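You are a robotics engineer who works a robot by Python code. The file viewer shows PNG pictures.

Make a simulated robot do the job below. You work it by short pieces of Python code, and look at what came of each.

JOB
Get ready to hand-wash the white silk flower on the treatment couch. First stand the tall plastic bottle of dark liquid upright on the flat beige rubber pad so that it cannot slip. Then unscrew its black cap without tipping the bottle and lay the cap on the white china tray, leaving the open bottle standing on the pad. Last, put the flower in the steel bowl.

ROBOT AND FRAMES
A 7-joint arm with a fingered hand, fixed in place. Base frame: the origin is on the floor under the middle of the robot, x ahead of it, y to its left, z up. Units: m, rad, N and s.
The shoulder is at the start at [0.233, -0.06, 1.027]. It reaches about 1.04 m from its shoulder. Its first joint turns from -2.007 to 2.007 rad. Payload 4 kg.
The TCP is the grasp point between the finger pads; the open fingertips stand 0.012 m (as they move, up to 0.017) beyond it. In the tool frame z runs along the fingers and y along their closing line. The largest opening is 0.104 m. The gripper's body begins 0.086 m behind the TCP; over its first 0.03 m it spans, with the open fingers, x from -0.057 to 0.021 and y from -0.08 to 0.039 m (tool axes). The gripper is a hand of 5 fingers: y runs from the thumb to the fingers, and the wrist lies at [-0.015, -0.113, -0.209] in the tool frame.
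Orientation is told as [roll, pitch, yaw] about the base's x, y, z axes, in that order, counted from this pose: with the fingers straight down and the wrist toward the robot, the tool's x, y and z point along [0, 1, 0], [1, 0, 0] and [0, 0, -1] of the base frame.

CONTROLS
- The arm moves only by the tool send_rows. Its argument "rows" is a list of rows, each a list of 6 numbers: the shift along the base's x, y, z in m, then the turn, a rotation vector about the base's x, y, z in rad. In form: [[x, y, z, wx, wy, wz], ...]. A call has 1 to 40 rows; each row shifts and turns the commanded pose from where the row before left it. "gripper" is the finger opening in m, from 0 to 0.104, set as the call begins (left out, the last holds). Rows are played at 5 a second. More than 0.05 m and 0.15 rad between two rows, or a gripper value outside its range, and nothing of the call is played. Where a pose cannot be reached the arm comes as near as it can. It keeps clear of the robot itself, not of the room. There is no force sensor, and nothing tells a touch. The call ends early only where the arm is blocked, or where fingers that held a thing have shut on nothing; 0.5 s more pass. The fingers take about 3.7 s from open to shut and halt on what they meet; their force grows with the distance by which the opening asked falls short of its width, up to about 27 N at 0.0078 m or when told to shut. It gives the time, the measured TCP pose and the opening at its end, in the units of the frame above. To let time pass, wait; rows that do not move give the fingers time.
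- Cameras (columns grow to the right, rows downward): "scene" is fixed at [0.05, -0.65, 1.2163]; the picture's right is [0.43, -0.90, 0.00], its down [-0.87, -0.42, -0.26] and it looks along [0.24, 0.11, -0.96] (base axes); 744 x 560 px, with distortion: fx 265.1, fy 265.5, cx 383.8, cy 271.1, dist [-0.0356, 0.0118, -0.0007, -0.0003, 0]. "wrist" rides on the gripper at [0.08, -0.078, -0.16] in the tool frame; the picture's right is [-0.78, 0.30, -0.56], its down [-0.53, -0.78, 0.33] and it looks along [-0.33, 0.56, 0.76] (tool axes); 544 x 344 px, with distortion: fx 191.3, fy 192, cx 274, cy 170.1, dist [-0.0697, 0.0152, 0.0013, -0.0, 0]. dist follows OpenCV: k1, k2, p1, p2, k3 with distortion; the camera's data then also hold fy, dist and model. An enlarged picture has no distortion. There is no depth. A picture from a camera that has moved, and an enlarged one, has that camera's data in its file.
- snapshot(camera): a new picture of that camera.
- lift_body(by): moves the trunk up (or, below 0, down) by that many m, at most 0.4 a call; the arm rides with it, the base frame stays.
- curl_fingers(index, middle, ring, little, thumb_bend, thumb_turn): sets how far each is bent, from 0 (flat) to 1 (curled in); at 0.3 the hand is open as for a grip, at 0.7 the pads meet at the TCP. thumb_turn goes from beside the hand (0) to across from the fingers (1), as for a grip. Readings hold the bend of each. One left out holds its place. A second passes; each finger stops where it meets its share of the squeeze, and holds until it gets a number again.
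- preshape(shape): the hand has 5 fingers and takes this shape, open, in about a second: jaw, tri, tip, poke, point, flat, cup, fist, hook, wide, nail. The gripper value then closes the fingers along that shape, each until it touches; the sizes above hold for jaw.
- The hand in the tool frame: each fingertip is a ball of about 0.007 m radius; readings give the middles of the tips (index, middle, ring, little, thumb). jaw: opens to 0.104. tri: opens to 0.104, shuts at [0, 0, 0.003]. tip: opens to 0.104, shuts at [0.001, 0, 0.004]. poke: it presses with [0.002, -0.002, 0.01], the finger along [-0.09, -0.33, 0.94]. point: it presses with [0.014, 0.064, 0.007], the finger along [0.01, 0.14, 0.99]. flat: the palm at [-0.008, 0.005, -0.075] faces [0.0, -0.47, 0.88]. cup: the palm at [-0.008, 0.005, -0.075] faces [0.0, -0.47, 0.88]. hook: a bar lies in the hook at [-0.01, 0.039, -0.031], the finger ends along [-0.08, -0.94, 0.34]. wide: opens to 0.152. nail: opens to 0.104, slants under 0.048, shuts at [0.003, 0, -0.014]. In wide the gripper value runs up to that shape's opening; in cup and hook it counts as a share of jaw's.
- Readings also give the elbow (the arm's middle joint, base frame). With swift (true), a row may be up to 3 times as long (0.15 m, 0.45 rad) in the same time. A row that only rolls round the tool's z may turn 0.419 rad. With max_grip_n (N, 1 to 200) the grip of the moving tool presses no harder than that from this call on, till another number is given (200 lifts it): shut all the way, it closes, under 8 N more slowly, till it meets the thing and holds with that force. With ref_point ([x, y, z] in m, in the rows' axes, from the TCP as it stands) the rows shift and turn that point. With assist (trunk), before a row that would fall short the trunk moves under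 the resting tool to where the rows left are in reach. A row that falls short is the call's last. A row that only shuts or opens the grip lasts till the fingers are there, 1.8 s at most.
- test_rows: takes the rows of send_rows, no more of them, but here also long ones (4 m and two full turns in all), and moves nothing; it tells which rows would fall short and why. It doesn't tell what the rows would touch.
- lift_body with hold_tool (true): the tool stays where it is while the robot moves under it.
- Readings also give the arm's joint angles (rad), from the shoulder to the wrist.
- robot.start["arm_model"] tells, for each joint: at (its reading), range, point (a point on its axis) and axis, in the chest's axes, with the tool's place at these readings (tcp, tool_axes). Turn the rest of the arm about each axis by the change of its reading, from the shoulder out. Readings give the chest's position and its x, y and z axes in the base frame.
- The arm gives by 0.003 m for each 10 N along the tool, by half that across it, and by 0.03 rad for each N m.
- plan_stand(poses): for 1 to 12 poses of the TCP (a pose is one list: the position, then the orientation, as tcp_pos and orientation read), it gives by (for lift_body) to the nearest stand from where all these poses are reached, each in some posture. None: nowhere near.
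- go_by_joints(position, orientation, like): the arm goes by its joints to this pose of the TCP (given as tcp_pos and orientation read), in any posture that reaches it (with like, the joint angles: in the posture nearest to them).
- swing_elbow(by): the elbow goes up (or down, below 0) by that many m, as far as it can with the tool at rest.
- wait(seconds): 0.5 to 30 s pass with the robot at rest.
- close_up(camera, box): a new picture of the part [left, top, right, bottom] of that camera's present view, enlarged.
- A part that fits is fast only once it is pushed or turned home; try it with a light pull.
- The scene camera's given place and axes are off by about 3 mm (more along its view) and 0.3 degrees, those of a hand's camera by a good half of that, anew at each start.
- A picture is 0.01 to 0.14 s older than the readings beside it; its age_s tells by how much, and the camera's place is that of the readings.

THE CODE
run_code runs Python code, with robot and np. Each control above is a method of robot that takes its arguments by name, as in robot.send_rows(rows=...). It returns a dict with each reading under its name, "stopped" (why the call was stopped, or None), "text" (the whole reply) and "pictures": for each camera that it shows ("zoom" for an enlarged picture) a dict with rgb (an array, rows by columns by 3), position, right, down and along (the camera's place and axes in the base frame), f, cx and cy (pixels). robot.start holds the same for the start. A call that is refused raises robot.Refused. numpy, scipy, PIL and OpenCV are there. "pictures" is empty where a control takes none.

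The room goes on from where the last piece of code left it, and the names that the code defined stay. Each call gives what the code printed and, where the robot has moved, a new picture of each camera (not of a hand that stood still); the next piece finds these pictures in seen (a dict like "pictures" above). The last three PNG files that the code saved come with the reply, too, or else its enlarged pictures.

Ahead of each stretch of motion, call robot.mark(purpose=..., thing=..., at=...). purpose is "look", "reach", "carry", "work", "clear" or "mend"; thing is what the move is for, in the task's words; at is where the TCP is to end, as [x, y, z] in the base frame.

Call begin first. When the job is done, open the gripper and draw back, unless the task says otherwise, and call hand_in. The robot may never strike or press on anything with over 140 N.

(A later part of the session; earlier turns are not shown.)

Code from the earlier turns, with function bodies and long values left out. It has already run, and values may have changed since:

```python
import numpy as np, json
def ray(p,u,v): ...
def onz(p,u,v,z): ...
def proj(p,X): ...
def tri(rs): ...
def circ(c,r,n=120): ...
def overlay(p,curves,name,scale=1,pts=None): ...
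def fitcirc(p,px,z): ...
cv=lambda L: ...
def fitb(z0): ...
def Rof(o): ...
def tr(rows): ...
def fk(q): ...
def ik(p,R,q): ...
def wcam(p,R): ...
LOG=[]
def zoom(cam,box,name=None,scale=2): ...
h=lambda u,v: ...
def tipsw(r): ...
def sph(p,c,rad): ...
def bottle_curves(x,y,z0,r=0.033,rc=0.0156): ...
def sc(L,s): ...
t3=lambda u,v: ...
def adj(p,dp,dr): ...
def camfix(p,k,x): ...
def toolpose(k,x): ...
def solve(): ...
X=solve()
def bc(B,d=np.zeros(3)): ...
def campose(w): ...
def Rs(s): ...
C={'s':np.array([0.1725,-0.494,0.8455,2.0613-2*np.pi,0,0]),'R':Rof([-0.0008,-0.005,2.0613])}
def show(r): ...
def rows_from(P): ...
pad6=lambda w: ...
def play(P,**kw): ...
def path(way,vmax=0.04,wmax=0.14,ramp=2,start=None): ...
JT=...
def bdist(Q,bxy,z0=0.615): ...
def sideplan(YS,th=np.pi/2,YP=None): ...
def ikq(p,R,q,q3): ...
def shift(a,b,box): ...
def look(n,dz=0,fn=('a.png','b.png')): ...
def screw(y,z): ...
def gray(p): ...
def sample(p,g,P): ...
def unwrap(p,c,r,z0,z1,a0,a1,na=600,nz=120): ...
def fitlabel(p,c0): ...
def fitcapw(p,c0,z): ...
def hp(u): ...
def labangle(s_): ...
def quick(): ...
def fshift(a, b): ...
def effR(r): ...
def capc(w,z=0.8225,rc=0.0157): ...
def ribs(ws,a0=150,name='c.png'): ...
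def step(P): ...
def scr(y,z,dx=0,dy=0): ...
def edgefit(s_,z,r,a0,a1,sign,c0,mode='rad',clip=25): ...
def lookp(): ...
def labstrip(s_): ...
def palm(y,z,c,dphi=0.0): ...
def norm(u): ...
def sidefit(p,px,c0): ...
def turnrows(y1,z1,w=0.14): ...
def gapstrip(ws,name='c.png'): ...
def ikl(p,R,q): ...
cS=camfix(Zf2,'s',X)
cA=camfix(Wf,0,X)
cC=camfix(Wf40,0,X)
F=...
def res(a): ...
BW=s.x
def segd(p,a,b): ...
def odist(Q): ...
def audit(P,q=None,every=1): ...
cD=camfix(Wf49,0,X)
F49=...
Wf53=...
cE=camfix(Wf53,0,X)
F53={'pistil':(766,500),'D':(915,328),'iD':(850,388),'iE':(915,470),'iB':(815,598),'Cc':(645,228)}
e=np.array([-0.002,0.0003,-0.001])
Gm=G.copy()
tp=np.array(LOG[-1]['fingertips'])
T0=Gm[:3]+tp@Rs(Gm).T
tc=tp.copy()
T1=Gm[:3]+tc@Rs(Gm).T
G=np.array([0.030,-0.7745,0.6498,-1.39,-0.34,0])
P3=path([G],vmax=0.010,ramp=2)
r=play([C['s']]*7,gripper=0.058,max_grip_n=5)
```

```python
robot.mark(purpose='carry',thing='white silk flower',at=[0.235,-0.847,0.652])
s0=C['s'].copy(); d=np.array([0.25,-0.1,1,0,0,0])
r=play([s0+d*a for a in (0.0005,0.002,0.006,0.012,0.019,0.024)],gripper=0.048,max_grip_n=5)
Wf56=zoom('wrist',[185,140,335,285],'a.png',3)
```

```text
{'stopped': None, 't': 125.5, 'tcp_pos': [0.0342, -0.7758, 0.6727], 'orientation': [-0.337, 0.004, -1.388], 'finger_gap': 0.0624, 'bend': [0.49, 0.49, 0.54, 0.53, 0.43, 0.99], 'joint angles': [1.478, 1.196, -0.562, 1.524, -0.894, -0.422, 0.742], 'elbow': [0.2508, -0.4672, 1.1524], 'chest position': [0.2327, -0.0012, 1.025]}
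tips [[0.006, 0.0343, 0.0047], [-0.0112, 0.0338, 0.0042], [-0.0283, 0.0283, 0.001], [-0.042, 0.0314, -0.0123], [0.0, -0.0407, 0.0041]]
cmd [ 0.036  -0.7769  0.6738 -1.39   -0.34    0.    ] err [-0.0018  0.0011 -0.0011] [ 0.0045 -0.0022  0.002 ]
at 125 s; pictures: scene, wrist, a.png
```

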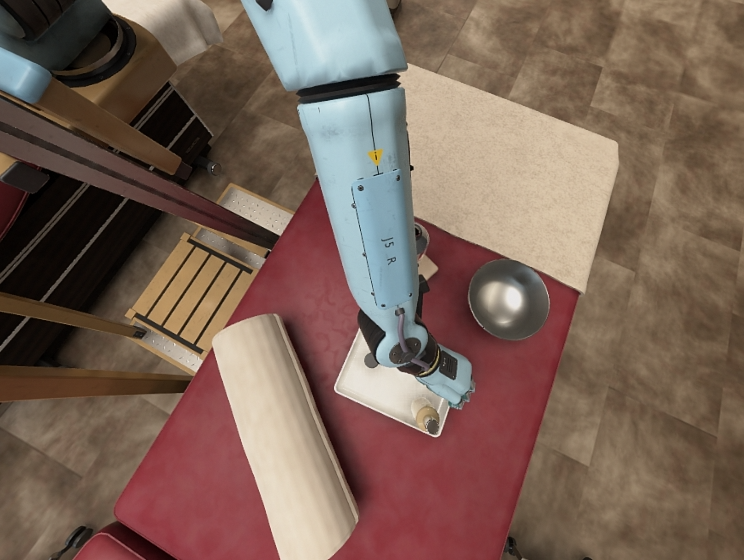

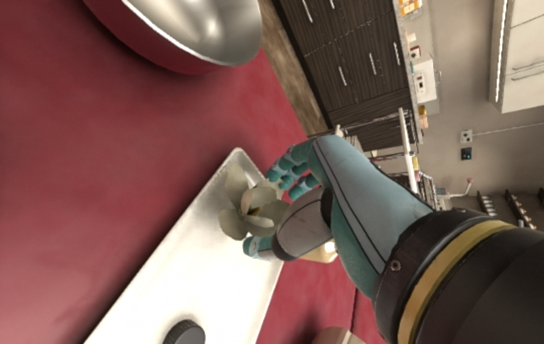

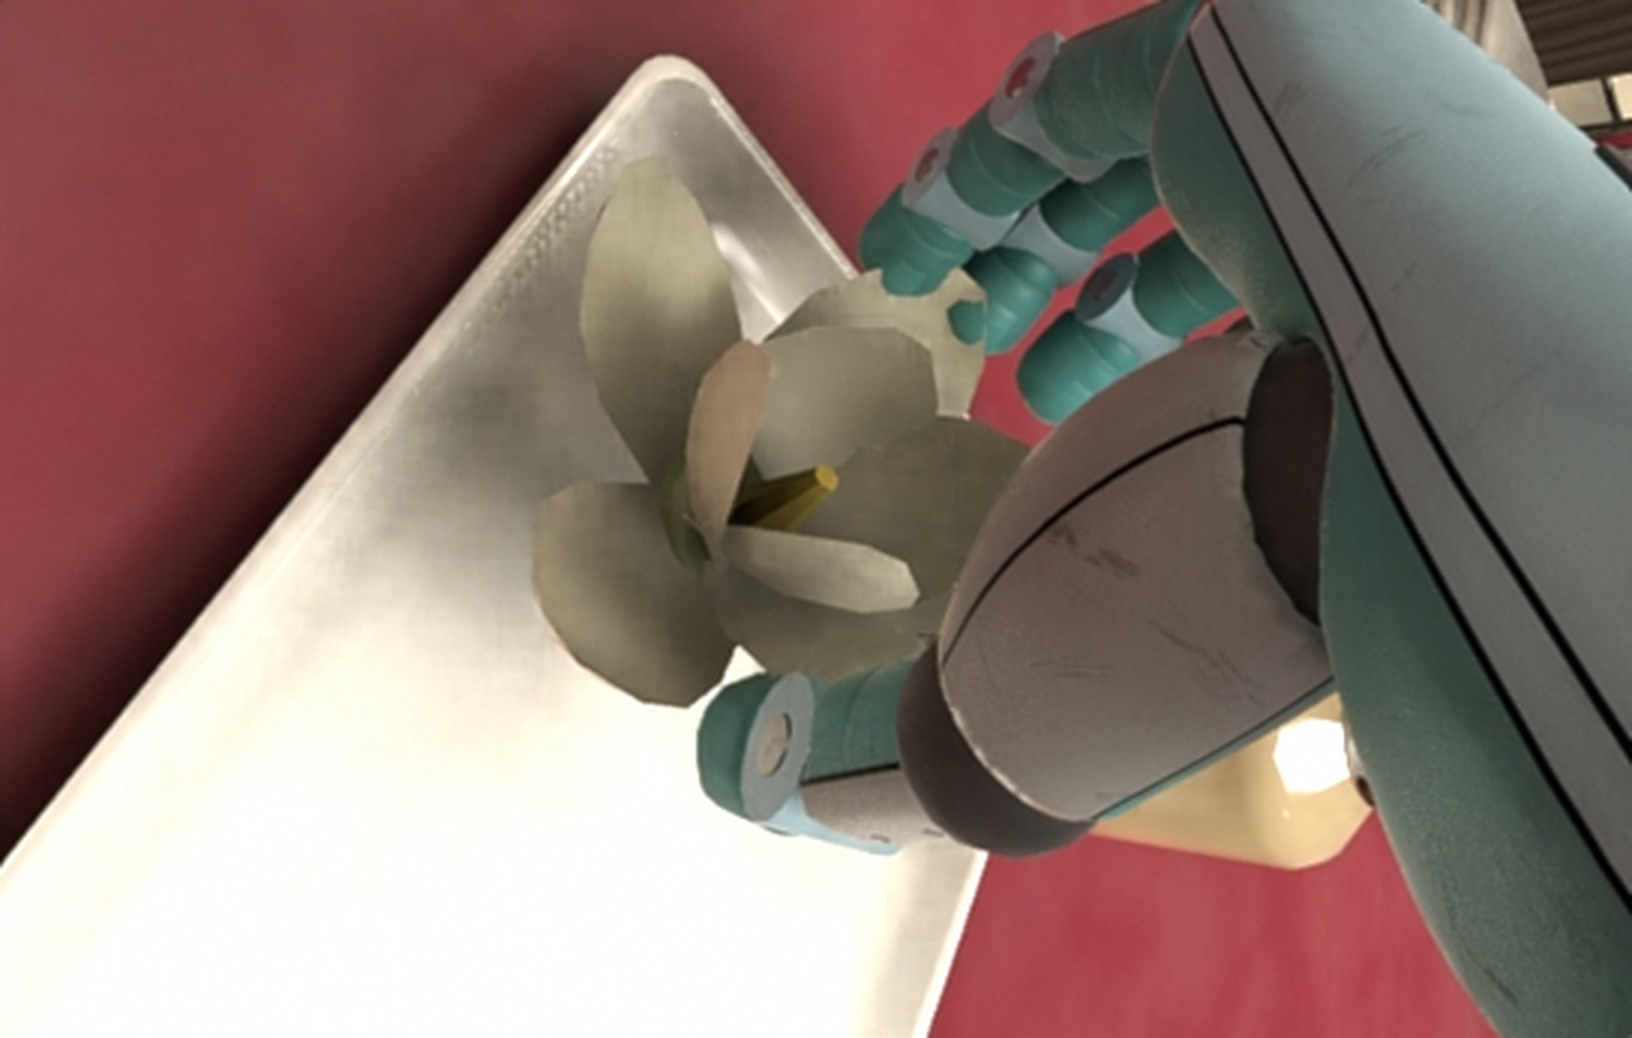

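```python
def route(yaw,th,ph,zend=0.70):
    E=np.array([0,0,zend,yaw,th,ph]); R=Rs(E); off=R@np.array([0.003,0,0]); E[:2]=BW[:2]-off[:2]+[0.001,0]
    s0=C['s']; mid=lambda f:list(s0[3:]+(E[3:]-s0[3:])*f)
    return path([[0.06,-0.803,0.722]+mid(0.15),[0.135,-0.835,0.752]+mid(0.55),[0.215,-0.846,0.738]+mid(0.92),E],vmax=0.022,wmax=0.08,ramp=3),E
for cfg in [(-1.39,-0.25,0),(-1.75,-0.28,0),(-1.75,-0.28,0.1)]:
    P,E=route(*cfg); E2=E.copy(); E2[2]=0.65; print(cfg,len(P))
    Pn=np.vstack([P,path([E2],vmax=0.02,start=E)]); audit(Pn,every=2); print(tr(rows_from(Pn))[:200])
```

```text
(-1.39, -0.25, 0) 16
[ 0.037 -0.779  0.679 -1.39  -0.339  0.   ] [ 1.47  1.19 -0.56  1.52 -0.9  -0.41  0.75] dq 0.01 e 0.0000 | scam 0.165 arm-bottle 0.095 hand-bottle 0.130 cam-bottle 0.044 hand-oil 0.038
[ 0.047 -0.792  0.704 -1.39  -0.334  0.   ] [ 1.49  1.14 -0.51  1.5  -1.   -0.35  0.82] dq 0.07 e 0.0000 | scam 0.149 arm-bottle 0.106 hand-bottle 0.132 cam-bottle 0.053 hand-oil 0.063
[ 0.071 -0.81   0.731 -1.39  -0.321  0.   ] [ 1.52  1.08 -0.4   1.46 -1.19 -0.24  0.95] dq 0.09 e 0.0000 | scam 0.134 arm-bottle 0.110 hand-bottle 0.135 cam-bottle 0.064 hand-oil 0.085
[ 0.106 -0.826  0.747 -1.39  -0.304  0.   ] [ 1.57  1.04 -0.25  1.43 -1.44 -0.12  1.15] dq 0.15 e 0.0000 | scam 0.127 arm-bottle 0.108 hand-bottle 0.131 cam-bottle 0.079 hand-oil 0.119
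[ 0.145 -0.837  0.752 -1.39  -0.286  0.   ] [ 1.49  1.05 -0.29  1.4  -1.7  -0.13  1.49] dq 0.12 e 0.0000 | scam 0.149 arm-bottle 0.102 hand-bottle 0.125 cam-bottle 0.094 hand-oil 0.157
[ 0.185 -0.843  0.747 -1.39  -0.269  0.   ] [ 1.39  1.07 -0.37  1.38 -1.75 -0.15  1.64] dq 0.07 e 0.0000 | scam 0.184 arm-bottle 0.094 hand-bottle 0.123 cam-bottle 0.109 hand-oil 0.195
[ 0.222 -0.847  0.732 -1.39  -0.255  0.   ] [ 1.33  1.11 -0.4   1.35 -1.76 -0.15  1.73] dq 0.03 e 0.0000 | scam 0.217 arm-bottle 0.085 hand-bottle 0.126 cam-bottle 0.124 hand-oil 0.228
[ 0.236 -0.848  0.706 -1.39  -0.25   0.   ] [ 1.35  1.15 -0.33  1.33 -1.72 -0.1   1.68] dq 0.03 e 0.0000 | scam 0.226 arm-bottle 0.071 hand-bottle 0.119 cam-bottle 0.126 hand-oil 0.232
[ 0.237 -0.848  0.694 -1.39  -0.25   0.   ] [ 1.38  1.16 -0.28  1.32 -1.7  -0.06  1.62] dq 0.04 e 0.0000 | scam 0.223 arm-bottle 0.064 hand-bottle 0.117 cam-bottle 0.123 hand-oil 0.231
[ 0.237 -0.848  0.668 -1.39  -0.25   0.   ] [ 1.53  1.19 -0.02  1.29 -1.77  0.1   1.51] dq 0.14 e 0.0000 | scam 0.197 arm-bottle 0.048 hand-bottle 0.113 cam-bottle 0.113 hand-oil 0.225
[ 0.237 -0.848  0.65  -1.39  -0.25   0.   ] [ 1.56  1.22  0.04  1.27 -1.86  0.13  1.56] dq 0.03 e 0.0000 | scam 0.196 arm-bottle 0.038 hand-bottle 0.113 cam-bottle 0.110 hand-oil 0.222
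every row is in reach
fingertips at the last pose, as now bent (base frame): [[0.247, -0.881, 0.644], [0.231, -0.883, 0.648], [0.214, -0.881, 0.655], [0.205, -0.885, 0.671], [0.228, -0.808, 0.645]]
(-1.75, -0.28, 0) 16
[ 0.037 -0.779  0.679 -1.393 -0.339  0.   ] [ 1.47  1.19 -0.56  1.52 -0.89 -0.41  0.75] dq 0.02 e 0.0000 | scam 0.165 arm-bottle 0.094 hand-bottle 0.130 cam-bottle 0.044 hand-oil 0.038
[ 0.047 -0.792  0.704 -1.415 -0.336  0.   ] [ 1.49  1.14 -0.51  1.5  -0.99 -0.33  0.83] dq 0.06 e 0.0000 | scam 0.151 arm-bottle 0.103 hand-bottle 0.131 cam-bottle 0.053 hand-oil 0.063
[ 0.071 -0.81   0.731 -1.467 -0.327  0.   ] [ 1.52  1.08 -0.39  1.46 -1.13 -0.17  0.96] dq 0.09 e 0.0000 | scam 0.138 arm-bottle 0.104 hand-bottle 0.132 cam-bottle 0.068 hand-oil 0.089
[ 0.106 -0.826  0.747 -1.534 -0.316  0.   ] [ 1.59  1.03 -0.17  1.42 -1.24  0.05  1.03] dq 0.12 e 0.0000 | scam 0.130 arm-bottle 0.102 hand-bottle 0.129 cam-bottle 0.092 hand-oil 0.127
[ 0.145 -0.837  0.752 -1.605 -0.304  0.   ] [ 1.58  1.04 -0.08  1.37 -1.2   0.19  1.04] dq 0.06 e 0.0000 | scam 0.144 arm-bottle 0.099 hand-bottle 0.130 cam-bottle 0.120 hand-oil 0.170
[ 0.185 -0.843  0.747 -1.674 -0.293  0.   ] [ 1.52  1.06 -0.06  1.33 -1.15  0.29  1.09] dq 0.05 e 0.0000 | scam 0.172 arm-bottle 0.097 hand-bottle 0.134 cam-bottle 0.148 hand-oil 0.204
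[ 0.222 -0.846  0.732 -1.731 -0.283  0.   ] [ 1.46  1.1  -0.07  1.28 -1.11  0.36  1.15] dq 0.04 e 0.0000 | scam 0.203 arm-bottle 0.098 hand-bottle 0.134 cam-bottle 0.175 hand-oil 0.232
[ 0.236 -0.847  0.706 -1.748 -0.28   0.   ] [ 1.42  1.15 -0.09  1.25 -1.12  0.36  1.21] dq 0.02 e 0.0000 | scam 0.223 arm-bottle 0.090 hand-bottle 0.126 cam-bottle 0.176 hand-oil 0.237
[ 0.237 -0.847  0.694 -1.75  -0.28   0.   ] [ 1.41  1.18 -0.1   1.24 -1.12  0.35  1.23] dq 0.01 e 0.0000 | scam 0.230 arm-bottle 0.086 hand-bottle 0.121 cam-bottle 0.173 hand-oil 0.237
[ 0.237 -0.847  0.668 -1.75  -0.28   0.   ] [ 1.4   1.23 -0.13  1.21 -1.14  0.33  1.27] dq 0.03 e 0.0000 | scam 0.243 arm-bottle 0.072 hand-bottle 0.113 cam-bottle 0.167 hand-oil 0.234
[ 0.237 -0.847  0.65  -1.75  -0.28   0.   ] [ 1.39  1.26 -0.15  1.19 -1.14  0.32  1.3 ] dq 0.01 e 0.0000 | scam 0.251 arm-bottle 0.062 hand-bottle 0.111 cam-bottle 0.164 hand-oil 0.230
every row is in reach
fingertips at the last pose, as now bent (base frame): [[0.235, -0.882, 0.643], [0.219, -0.878, 0.648], [0.204, -0.87, 0.656], [0.194, -0.87, 0.672], [0.242, -0.806, 0.645]]
(-1.75, -0.28, 0.1) 16
[ 0.037 -0.779  0.679 -1.393 -0.339  0.001] [ 1.47  1.19 -0.56  1.52 -0.9  -0.41  0.75] dq 0.02 e 0.0000 | scam 0.165 arm-bottle 0.094 hand-bottle 0.130 cam-bottle 0.044 hand-oil 0.038
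[ 0.047 -0.792  0.704 -1.415 -0.336  0.007] [ 1.49  1.13 -0.5   1.49 -1.01 -0.31  0.84] dq 0.07 e 0.0000 | scam 0.149 arm-bottle 0.104 hand-bottle 0.131 cam-bottle 0.054 hand-oil 0.063
[ 0.071 -0.81   0.731 -1.467 -0.327  0.021] [ 1.57  1.06 -0.29  1.44 -1.26 -0.09  1.02] dq 0.15 e 0.0000 | scam 0.127 arm-bottle 0.107 hand-bottle 0.133 cam-bottle 0.071 hand-oil 0.090
[ 0.106 -0.826  0.747 -1.534 -0.316  0.04 ] [ 1.75  1.04  0.09  1.38 -1.32  0.23  0.94] dq 0.12 e 0.0000 | scam 0.105 arm-bottle 0.108 hand-bottle 0.134 cam-bottle 0.100 hand-oil 0.128
[ 0.145 -0.837  0.752 -1.605 -0.304  0.06 ] [ 1.72  1.06  0.17  1.32 -1.22  0.38  0.91] dq 0.07 e 0.0000 | scam 0.118 arm-bottle 0.109 hand-bottle 0.138 cam-bottle 0.131 hand-oil 0.171
[ 0.185 -0.843  0.747 -1.674 -0.293  0.079] [ 1.66  1.09  0.19  1.25 -1.16  0.49  0.94] dq 0.05 e 0.0000 | scam 0.141 arm-bottle 0.112 hand-bottle 0.135 cam-bottle 0.162 hand-oil 0.203
[ 0.222 -0.846  0.732 -1.731 -0.283  0.095] [ 1.6   1.14  0.2   1.19 -1.12  0.57  0.99] dq 0.03 e 0.0000 | scam 0.169 arm-bottle 0.115 hand-bottle 0.134 cam-bottle 0.189 hand-oil 0.231
[ 0.236 -0.847  0.706 -1.748 -0.28   0.099] [ 1.57  1.19  0.18  1.15 -1.13  0.57  1.03] dq 0.02 e 0.0000 | scam 0.188 arm-bottle 0.109 hand-bottle 0.135 cam-bottle 0.190 hand-oil 0.236
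[ 0.237 -0.847  0.694 -1.75  -0.28   0.1  ] [ 1.57  1.21  0.18  1.14 -1.13  0.57  1.05] dq 0.01 e 0.0000 | scam 0.194 arm-bottle 0.103 hand-bottle 0.135 cam-bottle 0.188 hand-oil 0.236
[ 0.237 -0.847  0.668 -1.75  -0.28   0.1  ] [ 1.56  1.26  0.16  1.11 -1.15  0.55  1.07] dq 0.03 e 0.0000 | scam 0.205 arm-bottle 0.086 hand-bottle 0.127 cam-bottle 0.181 hand-oil 0.233
[ 0.237 -0.847  0.65  -1.75  -0.28   0.1  ] [ 1.55  1.29  0.15  1.09 -1.16  0.53  1.09] dq 0.01 e 0.0000 | scam 0.213 arm-bottle 0.074 hand-bottle 0.123 cam-bottle 0.178 hand-oil 0.231
every row is in reach
fingertips at the last pose, as now bent (base frame): [[0.234, -0.881, 0.64], [0.218, -0.877, 0.645], [0.204, -0.87, 0.653], [0.193, -0.871, 0.669], [0.244, -0.806, 0.649]]
at 125 s; pictures: scene, wrist
```

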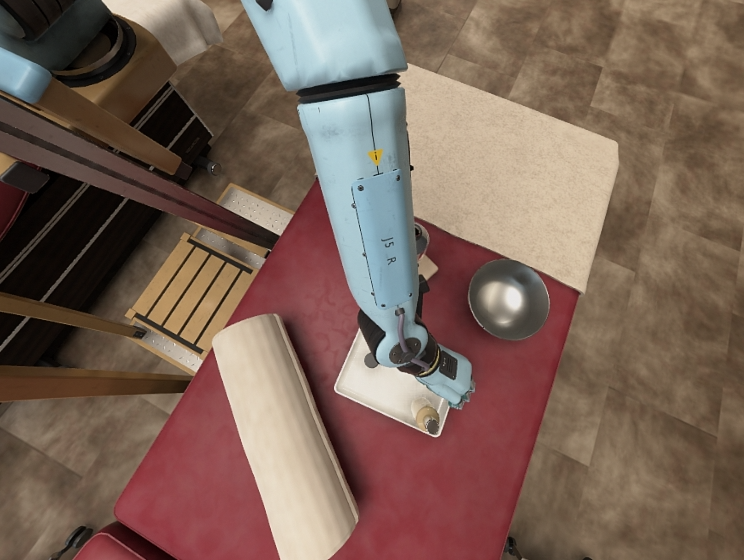

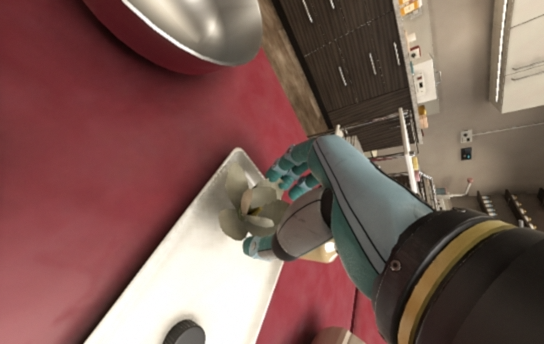

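```python
E=np.array([0,0,0.672,-1.8,-0.34,0]); off=Rs(E)@np.array([0.001,0,0]); E[:2]=BW[:2]-off[:2]+[0.0012,0]
s0=C['s']; mid=lambda f:list(s0[3:]+(E[3:]-s0[3:])*f)
P=path([[0.06,-0.803,0.724]+mid(0.15),[0.135,-0.835,0.756]+mid(0.55),[0.215,-0.846,0.742]+mid(0.93),[E[0]-0.001,E[1],0.70]+mid(1),E],vmax=0.022,wmax=0.08,ramp=3)
audit(P); t=tr(rows_from(P)); print(t); assert t.startswith('every')
r=play(P)
Wf57=zoom('wrist',[140,100,380,320],'a.png',3); S57=zoom('scene',[365,190,580,352],'b.png')
```

```text
[ 0.037 -0.779  0.679 -1.394 -0.34   0.   ] [ 1.47  1.19 -0.56  1.52 -0.89 -0.41  0.75] dq 0.02 e 0.0000 | scam 0.165 arm-bottle 0.094 hand-bottle 0.130 cam-bottle 0.044 hand-oil 0.038
[ 0.04  -0.784  0.69  -1.403 -0.34   0.   ] [ 1.48  1.17 -0.54  1.51 -0.93 -0.37  0.78] dq 0.03 e 0.0000 | scam 0.159 arm-bottle 0.098 hand-bottle 0.130 cam-bottle 0.050 hand-oil 0.048
[ 0.047 -0.792  0.706 -1.42  -0.34   0.   ] [ 1.48  1.13 -0.51  1.5  -0.98 -0.32  0.82] dq 0.05 e 0.0000 | scam 0.151 arm-bottle 0.103 hand-bottle 0.131 cam-bottle 0.053 hand-oil 0.064
[ 0.058 -0.801  0.722 -1.446 -0.34   0.   ] [ 1.49  1.1  -0.46  1.48 -1.05 -0.24  0.89] dq 0.08 e 0.0000 | scam 0.144 arm-bottle 0.104 hand-bottle 0.131 cam-bottle 0.060 hand-oil 0.076
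[ 0.073 -0.811  0.734 -1.481 -0.34   0.   ] [ 1.5   1.07 -0.39  1.46 -1.11 -0.15  0.95] dq 0.10 e 0.0000 | scam 0.140 arm-bottle 0.103 hand-bottle 0.131 cam-bottle 0.069 hand-oil 0.092
[ 0.09  -0.82   0.744 -1.519 -0.34   0.   ] [ 1.53  1.05 -0.3   1.44 -1.17 -0.04  0.99] dq 0.11 e 0.0000 | scam 0.137 arm-bottle 0.102 hand-bottle 0.130 cam-bottle 0.082 hand-oil 0.112
[ 0.109 -0.827  0.752 -1.56  -0.34   0.   ] [ 1.55  1.03 -0.21  1.41 -1.18  0.08  1.  ] dq 0.11 e 0.0000 | scam 0.138 arm-bottle 0.101 hand-bottle 0.129 cam-bottle 0.097 hand-oil 0.132
[ 0.129 -0.834  0.756 -1.602 -0.34   0.   ] [ 1.54  1.03 -0.16  1.39 -1.15  0.16  1.01] dq 0.09 e 0.0000 | scam 0.147 arm-bottle 0.101 hand-bottle 0.130 cam-bottle 0.113 hand-oil 0.154
[ 0.15  -0.838  0.755 -1.646 -0.34   0.   ] [ 1.51  1.04 -0.14  1.36 -1.12  0.23  1.03] dq 0.07 e 0.0000 | scam 0.161 arm-bottle 0.100 hand-bottle 0.132 cam-bottle 0.129 hand-oil 0.178
[ 0.171 -0.841  0.753 -1.69  -0.34   0.   ] [ 1.48  1.06 -0.13  1.33 -1.09  0.3   1.05] dq 0.06 e 0.0000 | scam 0.178 arm-bottle 0.100 hand-bottle 0.136 cam-bottle 0.146 hand-oil 0.194
[ 0.192 -0.844  0.749 -1.732 -0.34   0.   ] [ 1.45  1.08 -0.13  1.3  -1.06  0.36  1.08] dq 0.06 e 0.0000 | scam 0.195 arm-bottle 0.102 hand-bottle 0.134 cam-bottle 0.164 hand-oil 0.209
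[ 0.213 -0.846  0.743 -1.768 -0.34   0.   ] [ 1.42  1.1  -0.12  1.27 -1.04  0.41  1.11] dq 0.05 e 0.0000 | scam 0.212 arm-bottle 0.106 hand-bottle 0.134 cam-bottle 0.180 hand-oil 0.224
[ 0.228 -0.847  0.728 -1.788 -0.34   0.   ] [ 1.39  1.13 -0.13  1.24 -1.03  0.44  1.14] dq 0.03 e 0.0000 | scam 0.228 arm-bottle 0.105 hand-bottle 0.134 cam-bottle 0.188 hand-oil 0.235
[ 0.237 -0.847  0.709 -1.799 -0.34   0.   ] [ 1.37  1.17 -0.14  1.21 -1.03  0.44  1.17] dq 0.04 e 0.0000 | scam 0.242 arm-bottle 0.101 hand-bottle 0.130 cam-bottle 0.188 hand-oil 0.239
[ 0.239 -0.847  0.691 -1.8   -0.34   0.   ] [ 1.36  1.21 -0.15  1.19 -1.04  0.43  1.2 ] dq 0.04 e 0.0000 | scam 0.251 arm-bottle 0.095 hand-bottle 0.122 cam-bottle 0.185 hand-oil 0.238
[ 0.24  -0.847  0.678 -1.8   -0.34   0.   ] [ 1.36  1.23 -0.16  1.18 -1.04  0.42  1.21] dq 0.02 e 0.0000 | scam 0.257 arm-bottle 0.088 hand-bottle 0.118 cam-bottle 0.182 hand-oil 0.237
[ 0.24  -0.847  0.672 -1.8   -0.34   0.   ] [ 1.36  1.25 -0.17  1.17 -1.04  0.42  1.22] dq 0.01 e 0.0000 | scam 0.260 arm-bottle 0.085 hand-bottle 0.116 cam-bottle 0.181 hand-oil 0.237
every row is in reach
fingertips at the last pose, as now bent (base frame): [[0.235, -0.882, 0.665], [0.219, -0.877, 0.671], [0.206, -0.869, 0.679], [0.197, -0.869, 0.696], [0.247, -0.806, 0.667]]
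{'stopped': None, 't': 129.3, 'tcp_pos': [0.2385, -0.8465, 0.6698], 'orientation': [-0.338, 0.004, -1.795], 'finger_gap': 0.0521, 'bend': [0.52, 0.53, 0.57, 0.57, 0.46, 1.0], 'joint angles': [1.367, 1.239, -0.157, 1.182, -1.059, 0.414, 1.227], 'elbow': [0.3119, -0.4668, 1.1237], 'chest position': [0.2328, -0.0013, 1.0251]}
tips [[0.0054, 0.03, 0.0042], [-0.0108, 0.0291, 0.004], [-0.0277, 0.025, 0.0009], [-0.0427, 0.0279, -0.0118], [0.0007, -0.0361, 0.0037]]
cmd [ 0.2396 -0.847   0.672  -1.8    -0.34    0.    ] err [-0.0011  0.0005 -0.0022] [ 0.0034 -0.0028  0.005 ]
at 129 s; pictures: scene, wrist, a.png, b.png
```

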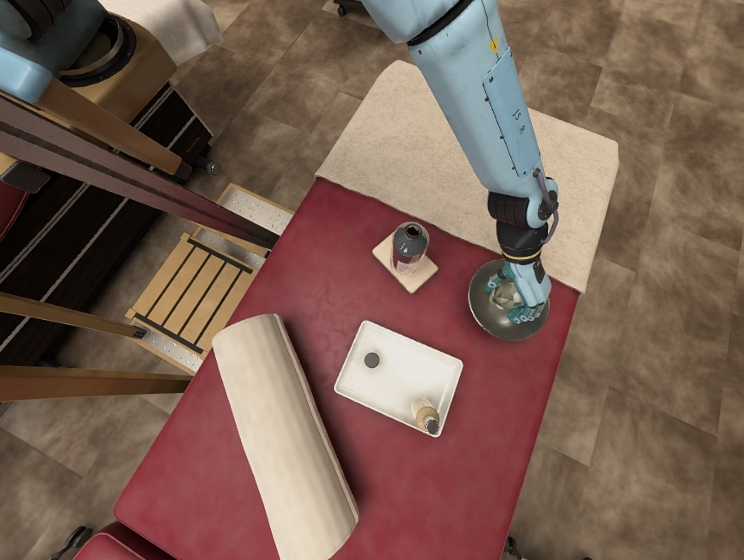

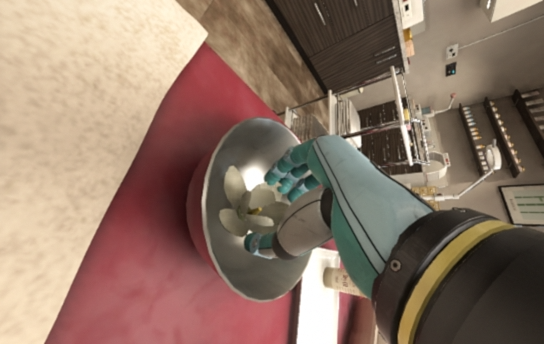

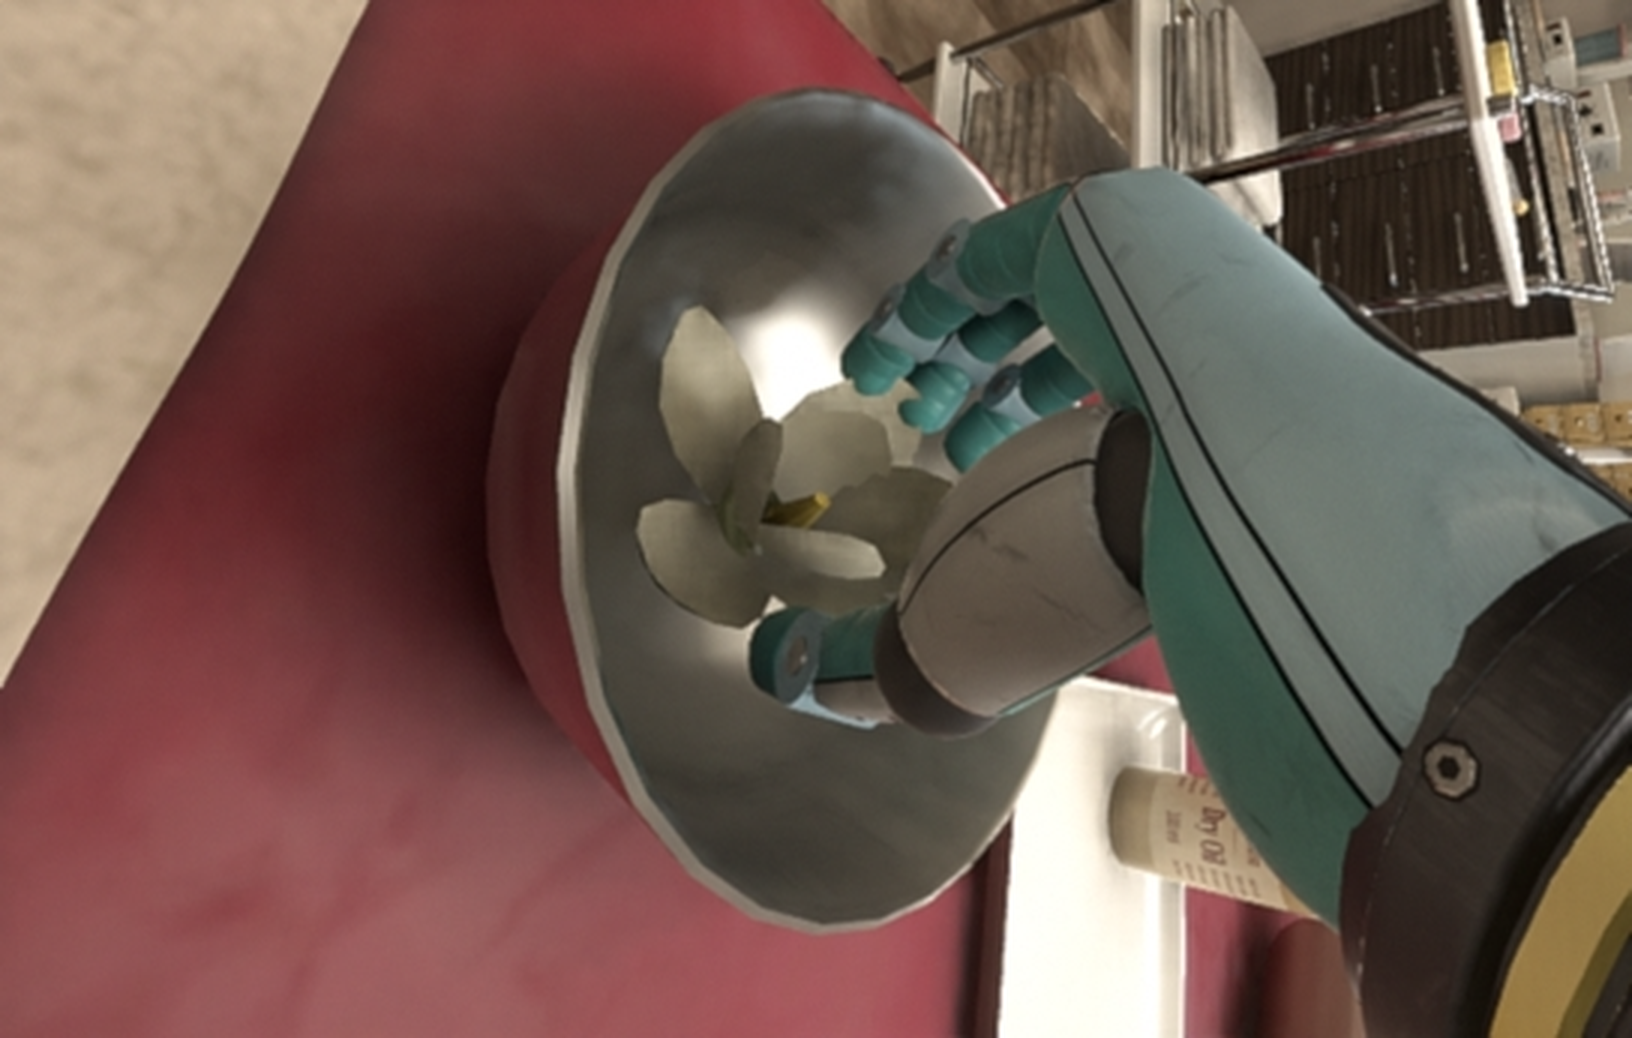

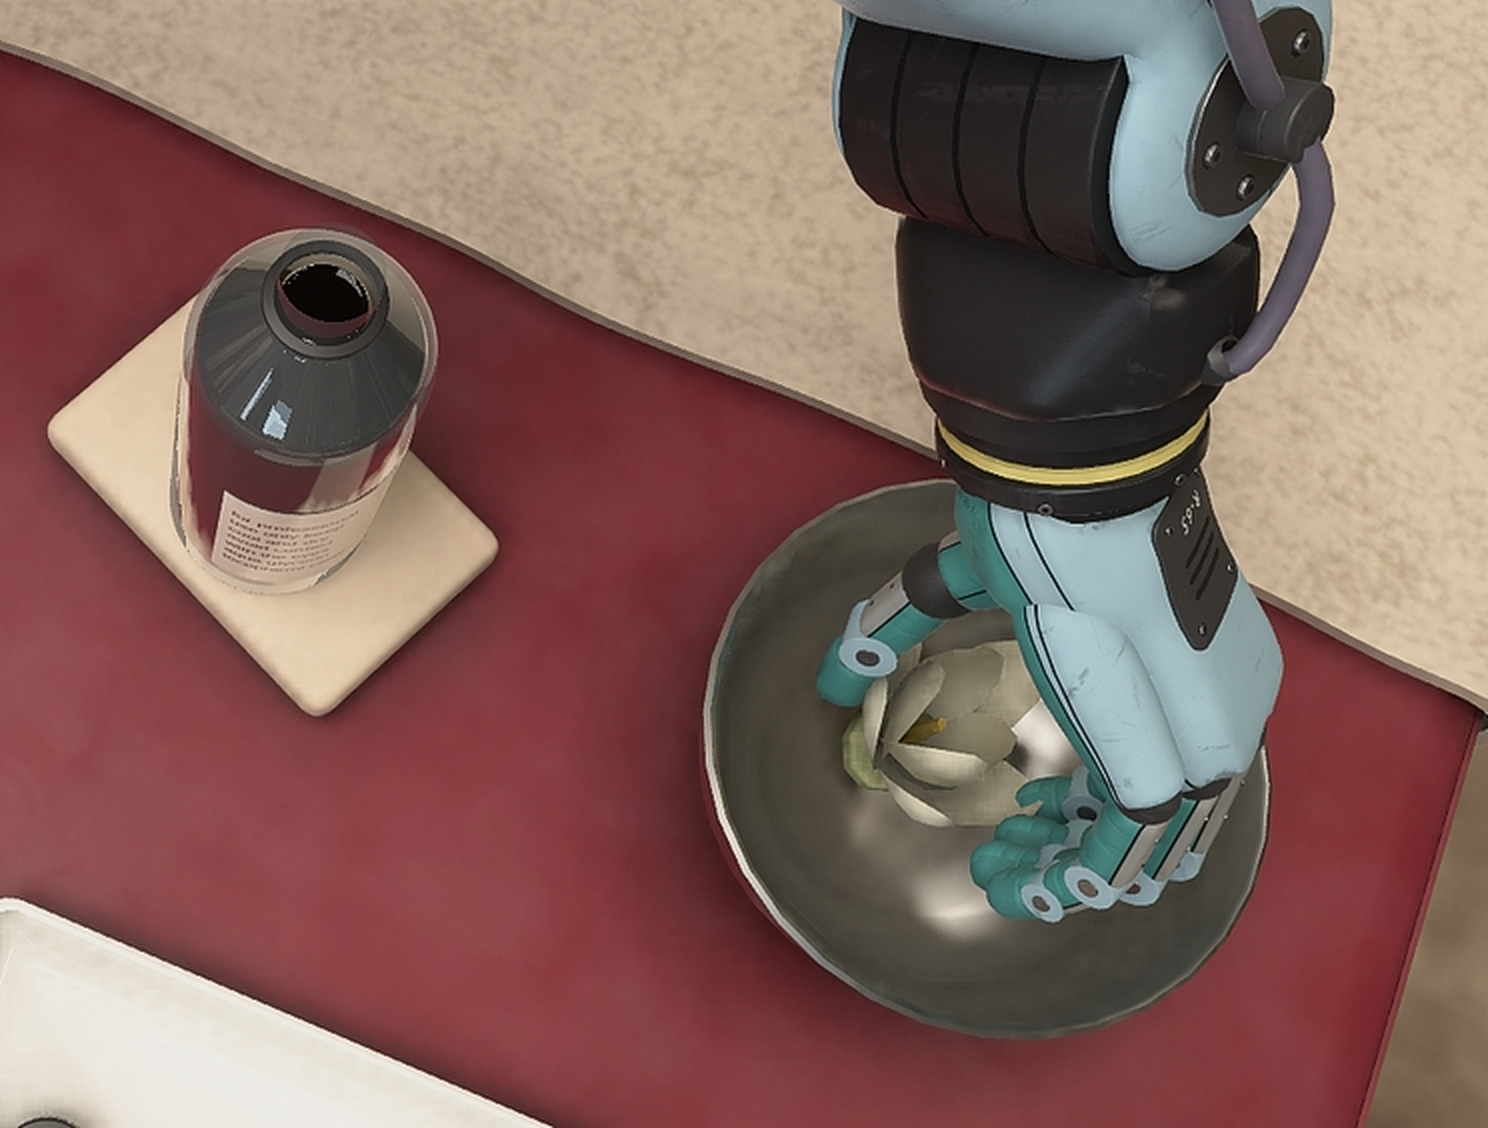

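```python
c1=camfix(S57,'s',X); c2=camfix(Wf57,0,X)
pp=tri([ray(c1,*h(941,722)),ray(c2,*t3(823,499))]); print(pp, pp[0]-np.array(LOG[-1]['tcp_pos']),'at pick',np.array([0.0338,-0.7687,0.645])-[0.0287,-0.7764,0.6494])
E2=C['s'].copy(); E2[2]=0.653
Q=E2[:3]+[-0.001,0.0005,-0.001]+np.vstack([JT,[[-0.05,0.07,-0.03],[-0.03,0.074,-0.025],[0.012,0.074,-0.025],[0.008,-0.068,-0.01]]])@Rs(E2).T
rad=np.linalg.norm(Q[:,:2]-BW[:2],axis=1); print(np.c_[Q,rad,np.interp(Q[:,2],[0.62,0.635,0.684],[0.047,0.068,0.081])-rad])
```

```text
(array([ 0.2463, -0.8395,  0.6663]), [0.000738697963567754, 0.0007386979635678615]) [ 0.0078  0.007  -0.0035] at pick [ 0.0051  0.0077 -0.0044]
[[ 0.2297 -0.905   0.6472  0.0586  0.0126]
 [ 0.2138 -0.9013  0.6519  0.0598  0.0127]
 [ 0.1992 -0.8989  0.6613  0.0654  0.0096]
 [ 0.1923 -0.8942  0.6843  0.0665  0.0145]
 [ 0.2515 -0.7879  0.6501  0.0606  0.0115]
 [ 0.2603 -0.7899  0.6756  0.061   0.0178]
 [ 0.2671 -0.8121  0.7086  0.0448  0.0362]
 [ 0.1943 -0.8875  0.7064  0.0604  0.0206]
 [ 0.245  -0.9044  0.6769  0.0575  0.0216]
 [ 0.2544 -0.8553  0.7254  0.0172  0.0638]
 [ 0.1865 -0.9062  0.697   0.0792  0.0018]
 [ 0.2023 -0.914   0.6856  0.0764  0.0046]
 [ 0.2409 -0.923   0.6716  0.0758  0.0019]
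 [ 0.2646 -0.7827  0.6588  0.0693  0.005 ]]
at 129 s; pictures: none, as the robot has not moved
```

```python
E2=C['s'].copy(); E2[:3]+=[0.0005,0.0012,0]; E2[2]=0.6505
r=play(path([E2],vmax=0.007,ramp=1)); assert r['stopped'] is None
robot.mark(purpose='clear',thing='white silk flower',at=[0.33,-0.78,0.90])
r=play([C['s']]*3,gripper=0.088)
Wf58=zoom('wrist',[140,100,380,320],'a.png',3); S58=zoom('scene',[445,245,575,345],'b.png')
```

```text
{'stopped': None, 't': 130.7, 'tcp_pos': [0.2392, -0.8473, 0.6485], 'orientation': [-0.338, 0.004, -1.795], 'finger_gap': 0.0489, 'bend': [0.52, 0.53, 0.57, 0.57, 0.5, 1.0], 'joint angles': [1.353, 1.278, -0.182, 1.166, -1.063, 0.393, 1.258], 'elbow': [0.3166, -0.4681, 1.1102], 'chest position': [0.2328, -0.0013, 1.0251]}
tips [[0.0054, 0.03, 0.0042], [-0.0108, 0.0291, 0.004], [-0.0277, 0.025, 0.0009], [-0.0427, 0.0279, -0.0118], [-0.0009, -0.0366, 0.0032]]
cmd [ 0.2401 -0.8458  0.6505 -1.8    -0.34    0.    ] err [-0.0009 -0.0015 -0.002 ] [ 0.0034 -0.0028  0.005 ]
{'stopped': None, 't': 132.7, 'tcp_pos': [0.2392, -0.8471, 0.6481], 'orientation': [-0.34, 0.003, -1.803], 'finger_gap': 0.0885, 'bend': [0.36, 0.37, 0.37, 0.36, 0.36, 0.98], 'joint angles': [1.353, 1.279, -0.18, 1.161, -1.058, 0.401, 1.257], 'elbow': [0.3174, -0.4677, 1.1093], 'chest position': [0.2328, -0.0013, 1.0251]}
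tips [[0.0061, 0.051, 0.0043], [-0.0115, 0.0513, 0.0036], [-0.0282, 0.0508, 0.0003], [-0.0426, 0.0514, -0.0165], [-0.0007, -0.0517, 0.0026]]
cmd [ 0.2401 -0.8458  0.6505 -1.8    -0.34    0.    ] err [-0.0009 -0.0013 -0.0024] [ 0.0029 -0.0007 -0.003 ]
at 133 s; pictures: scene, wrist, a.png, b.png
```

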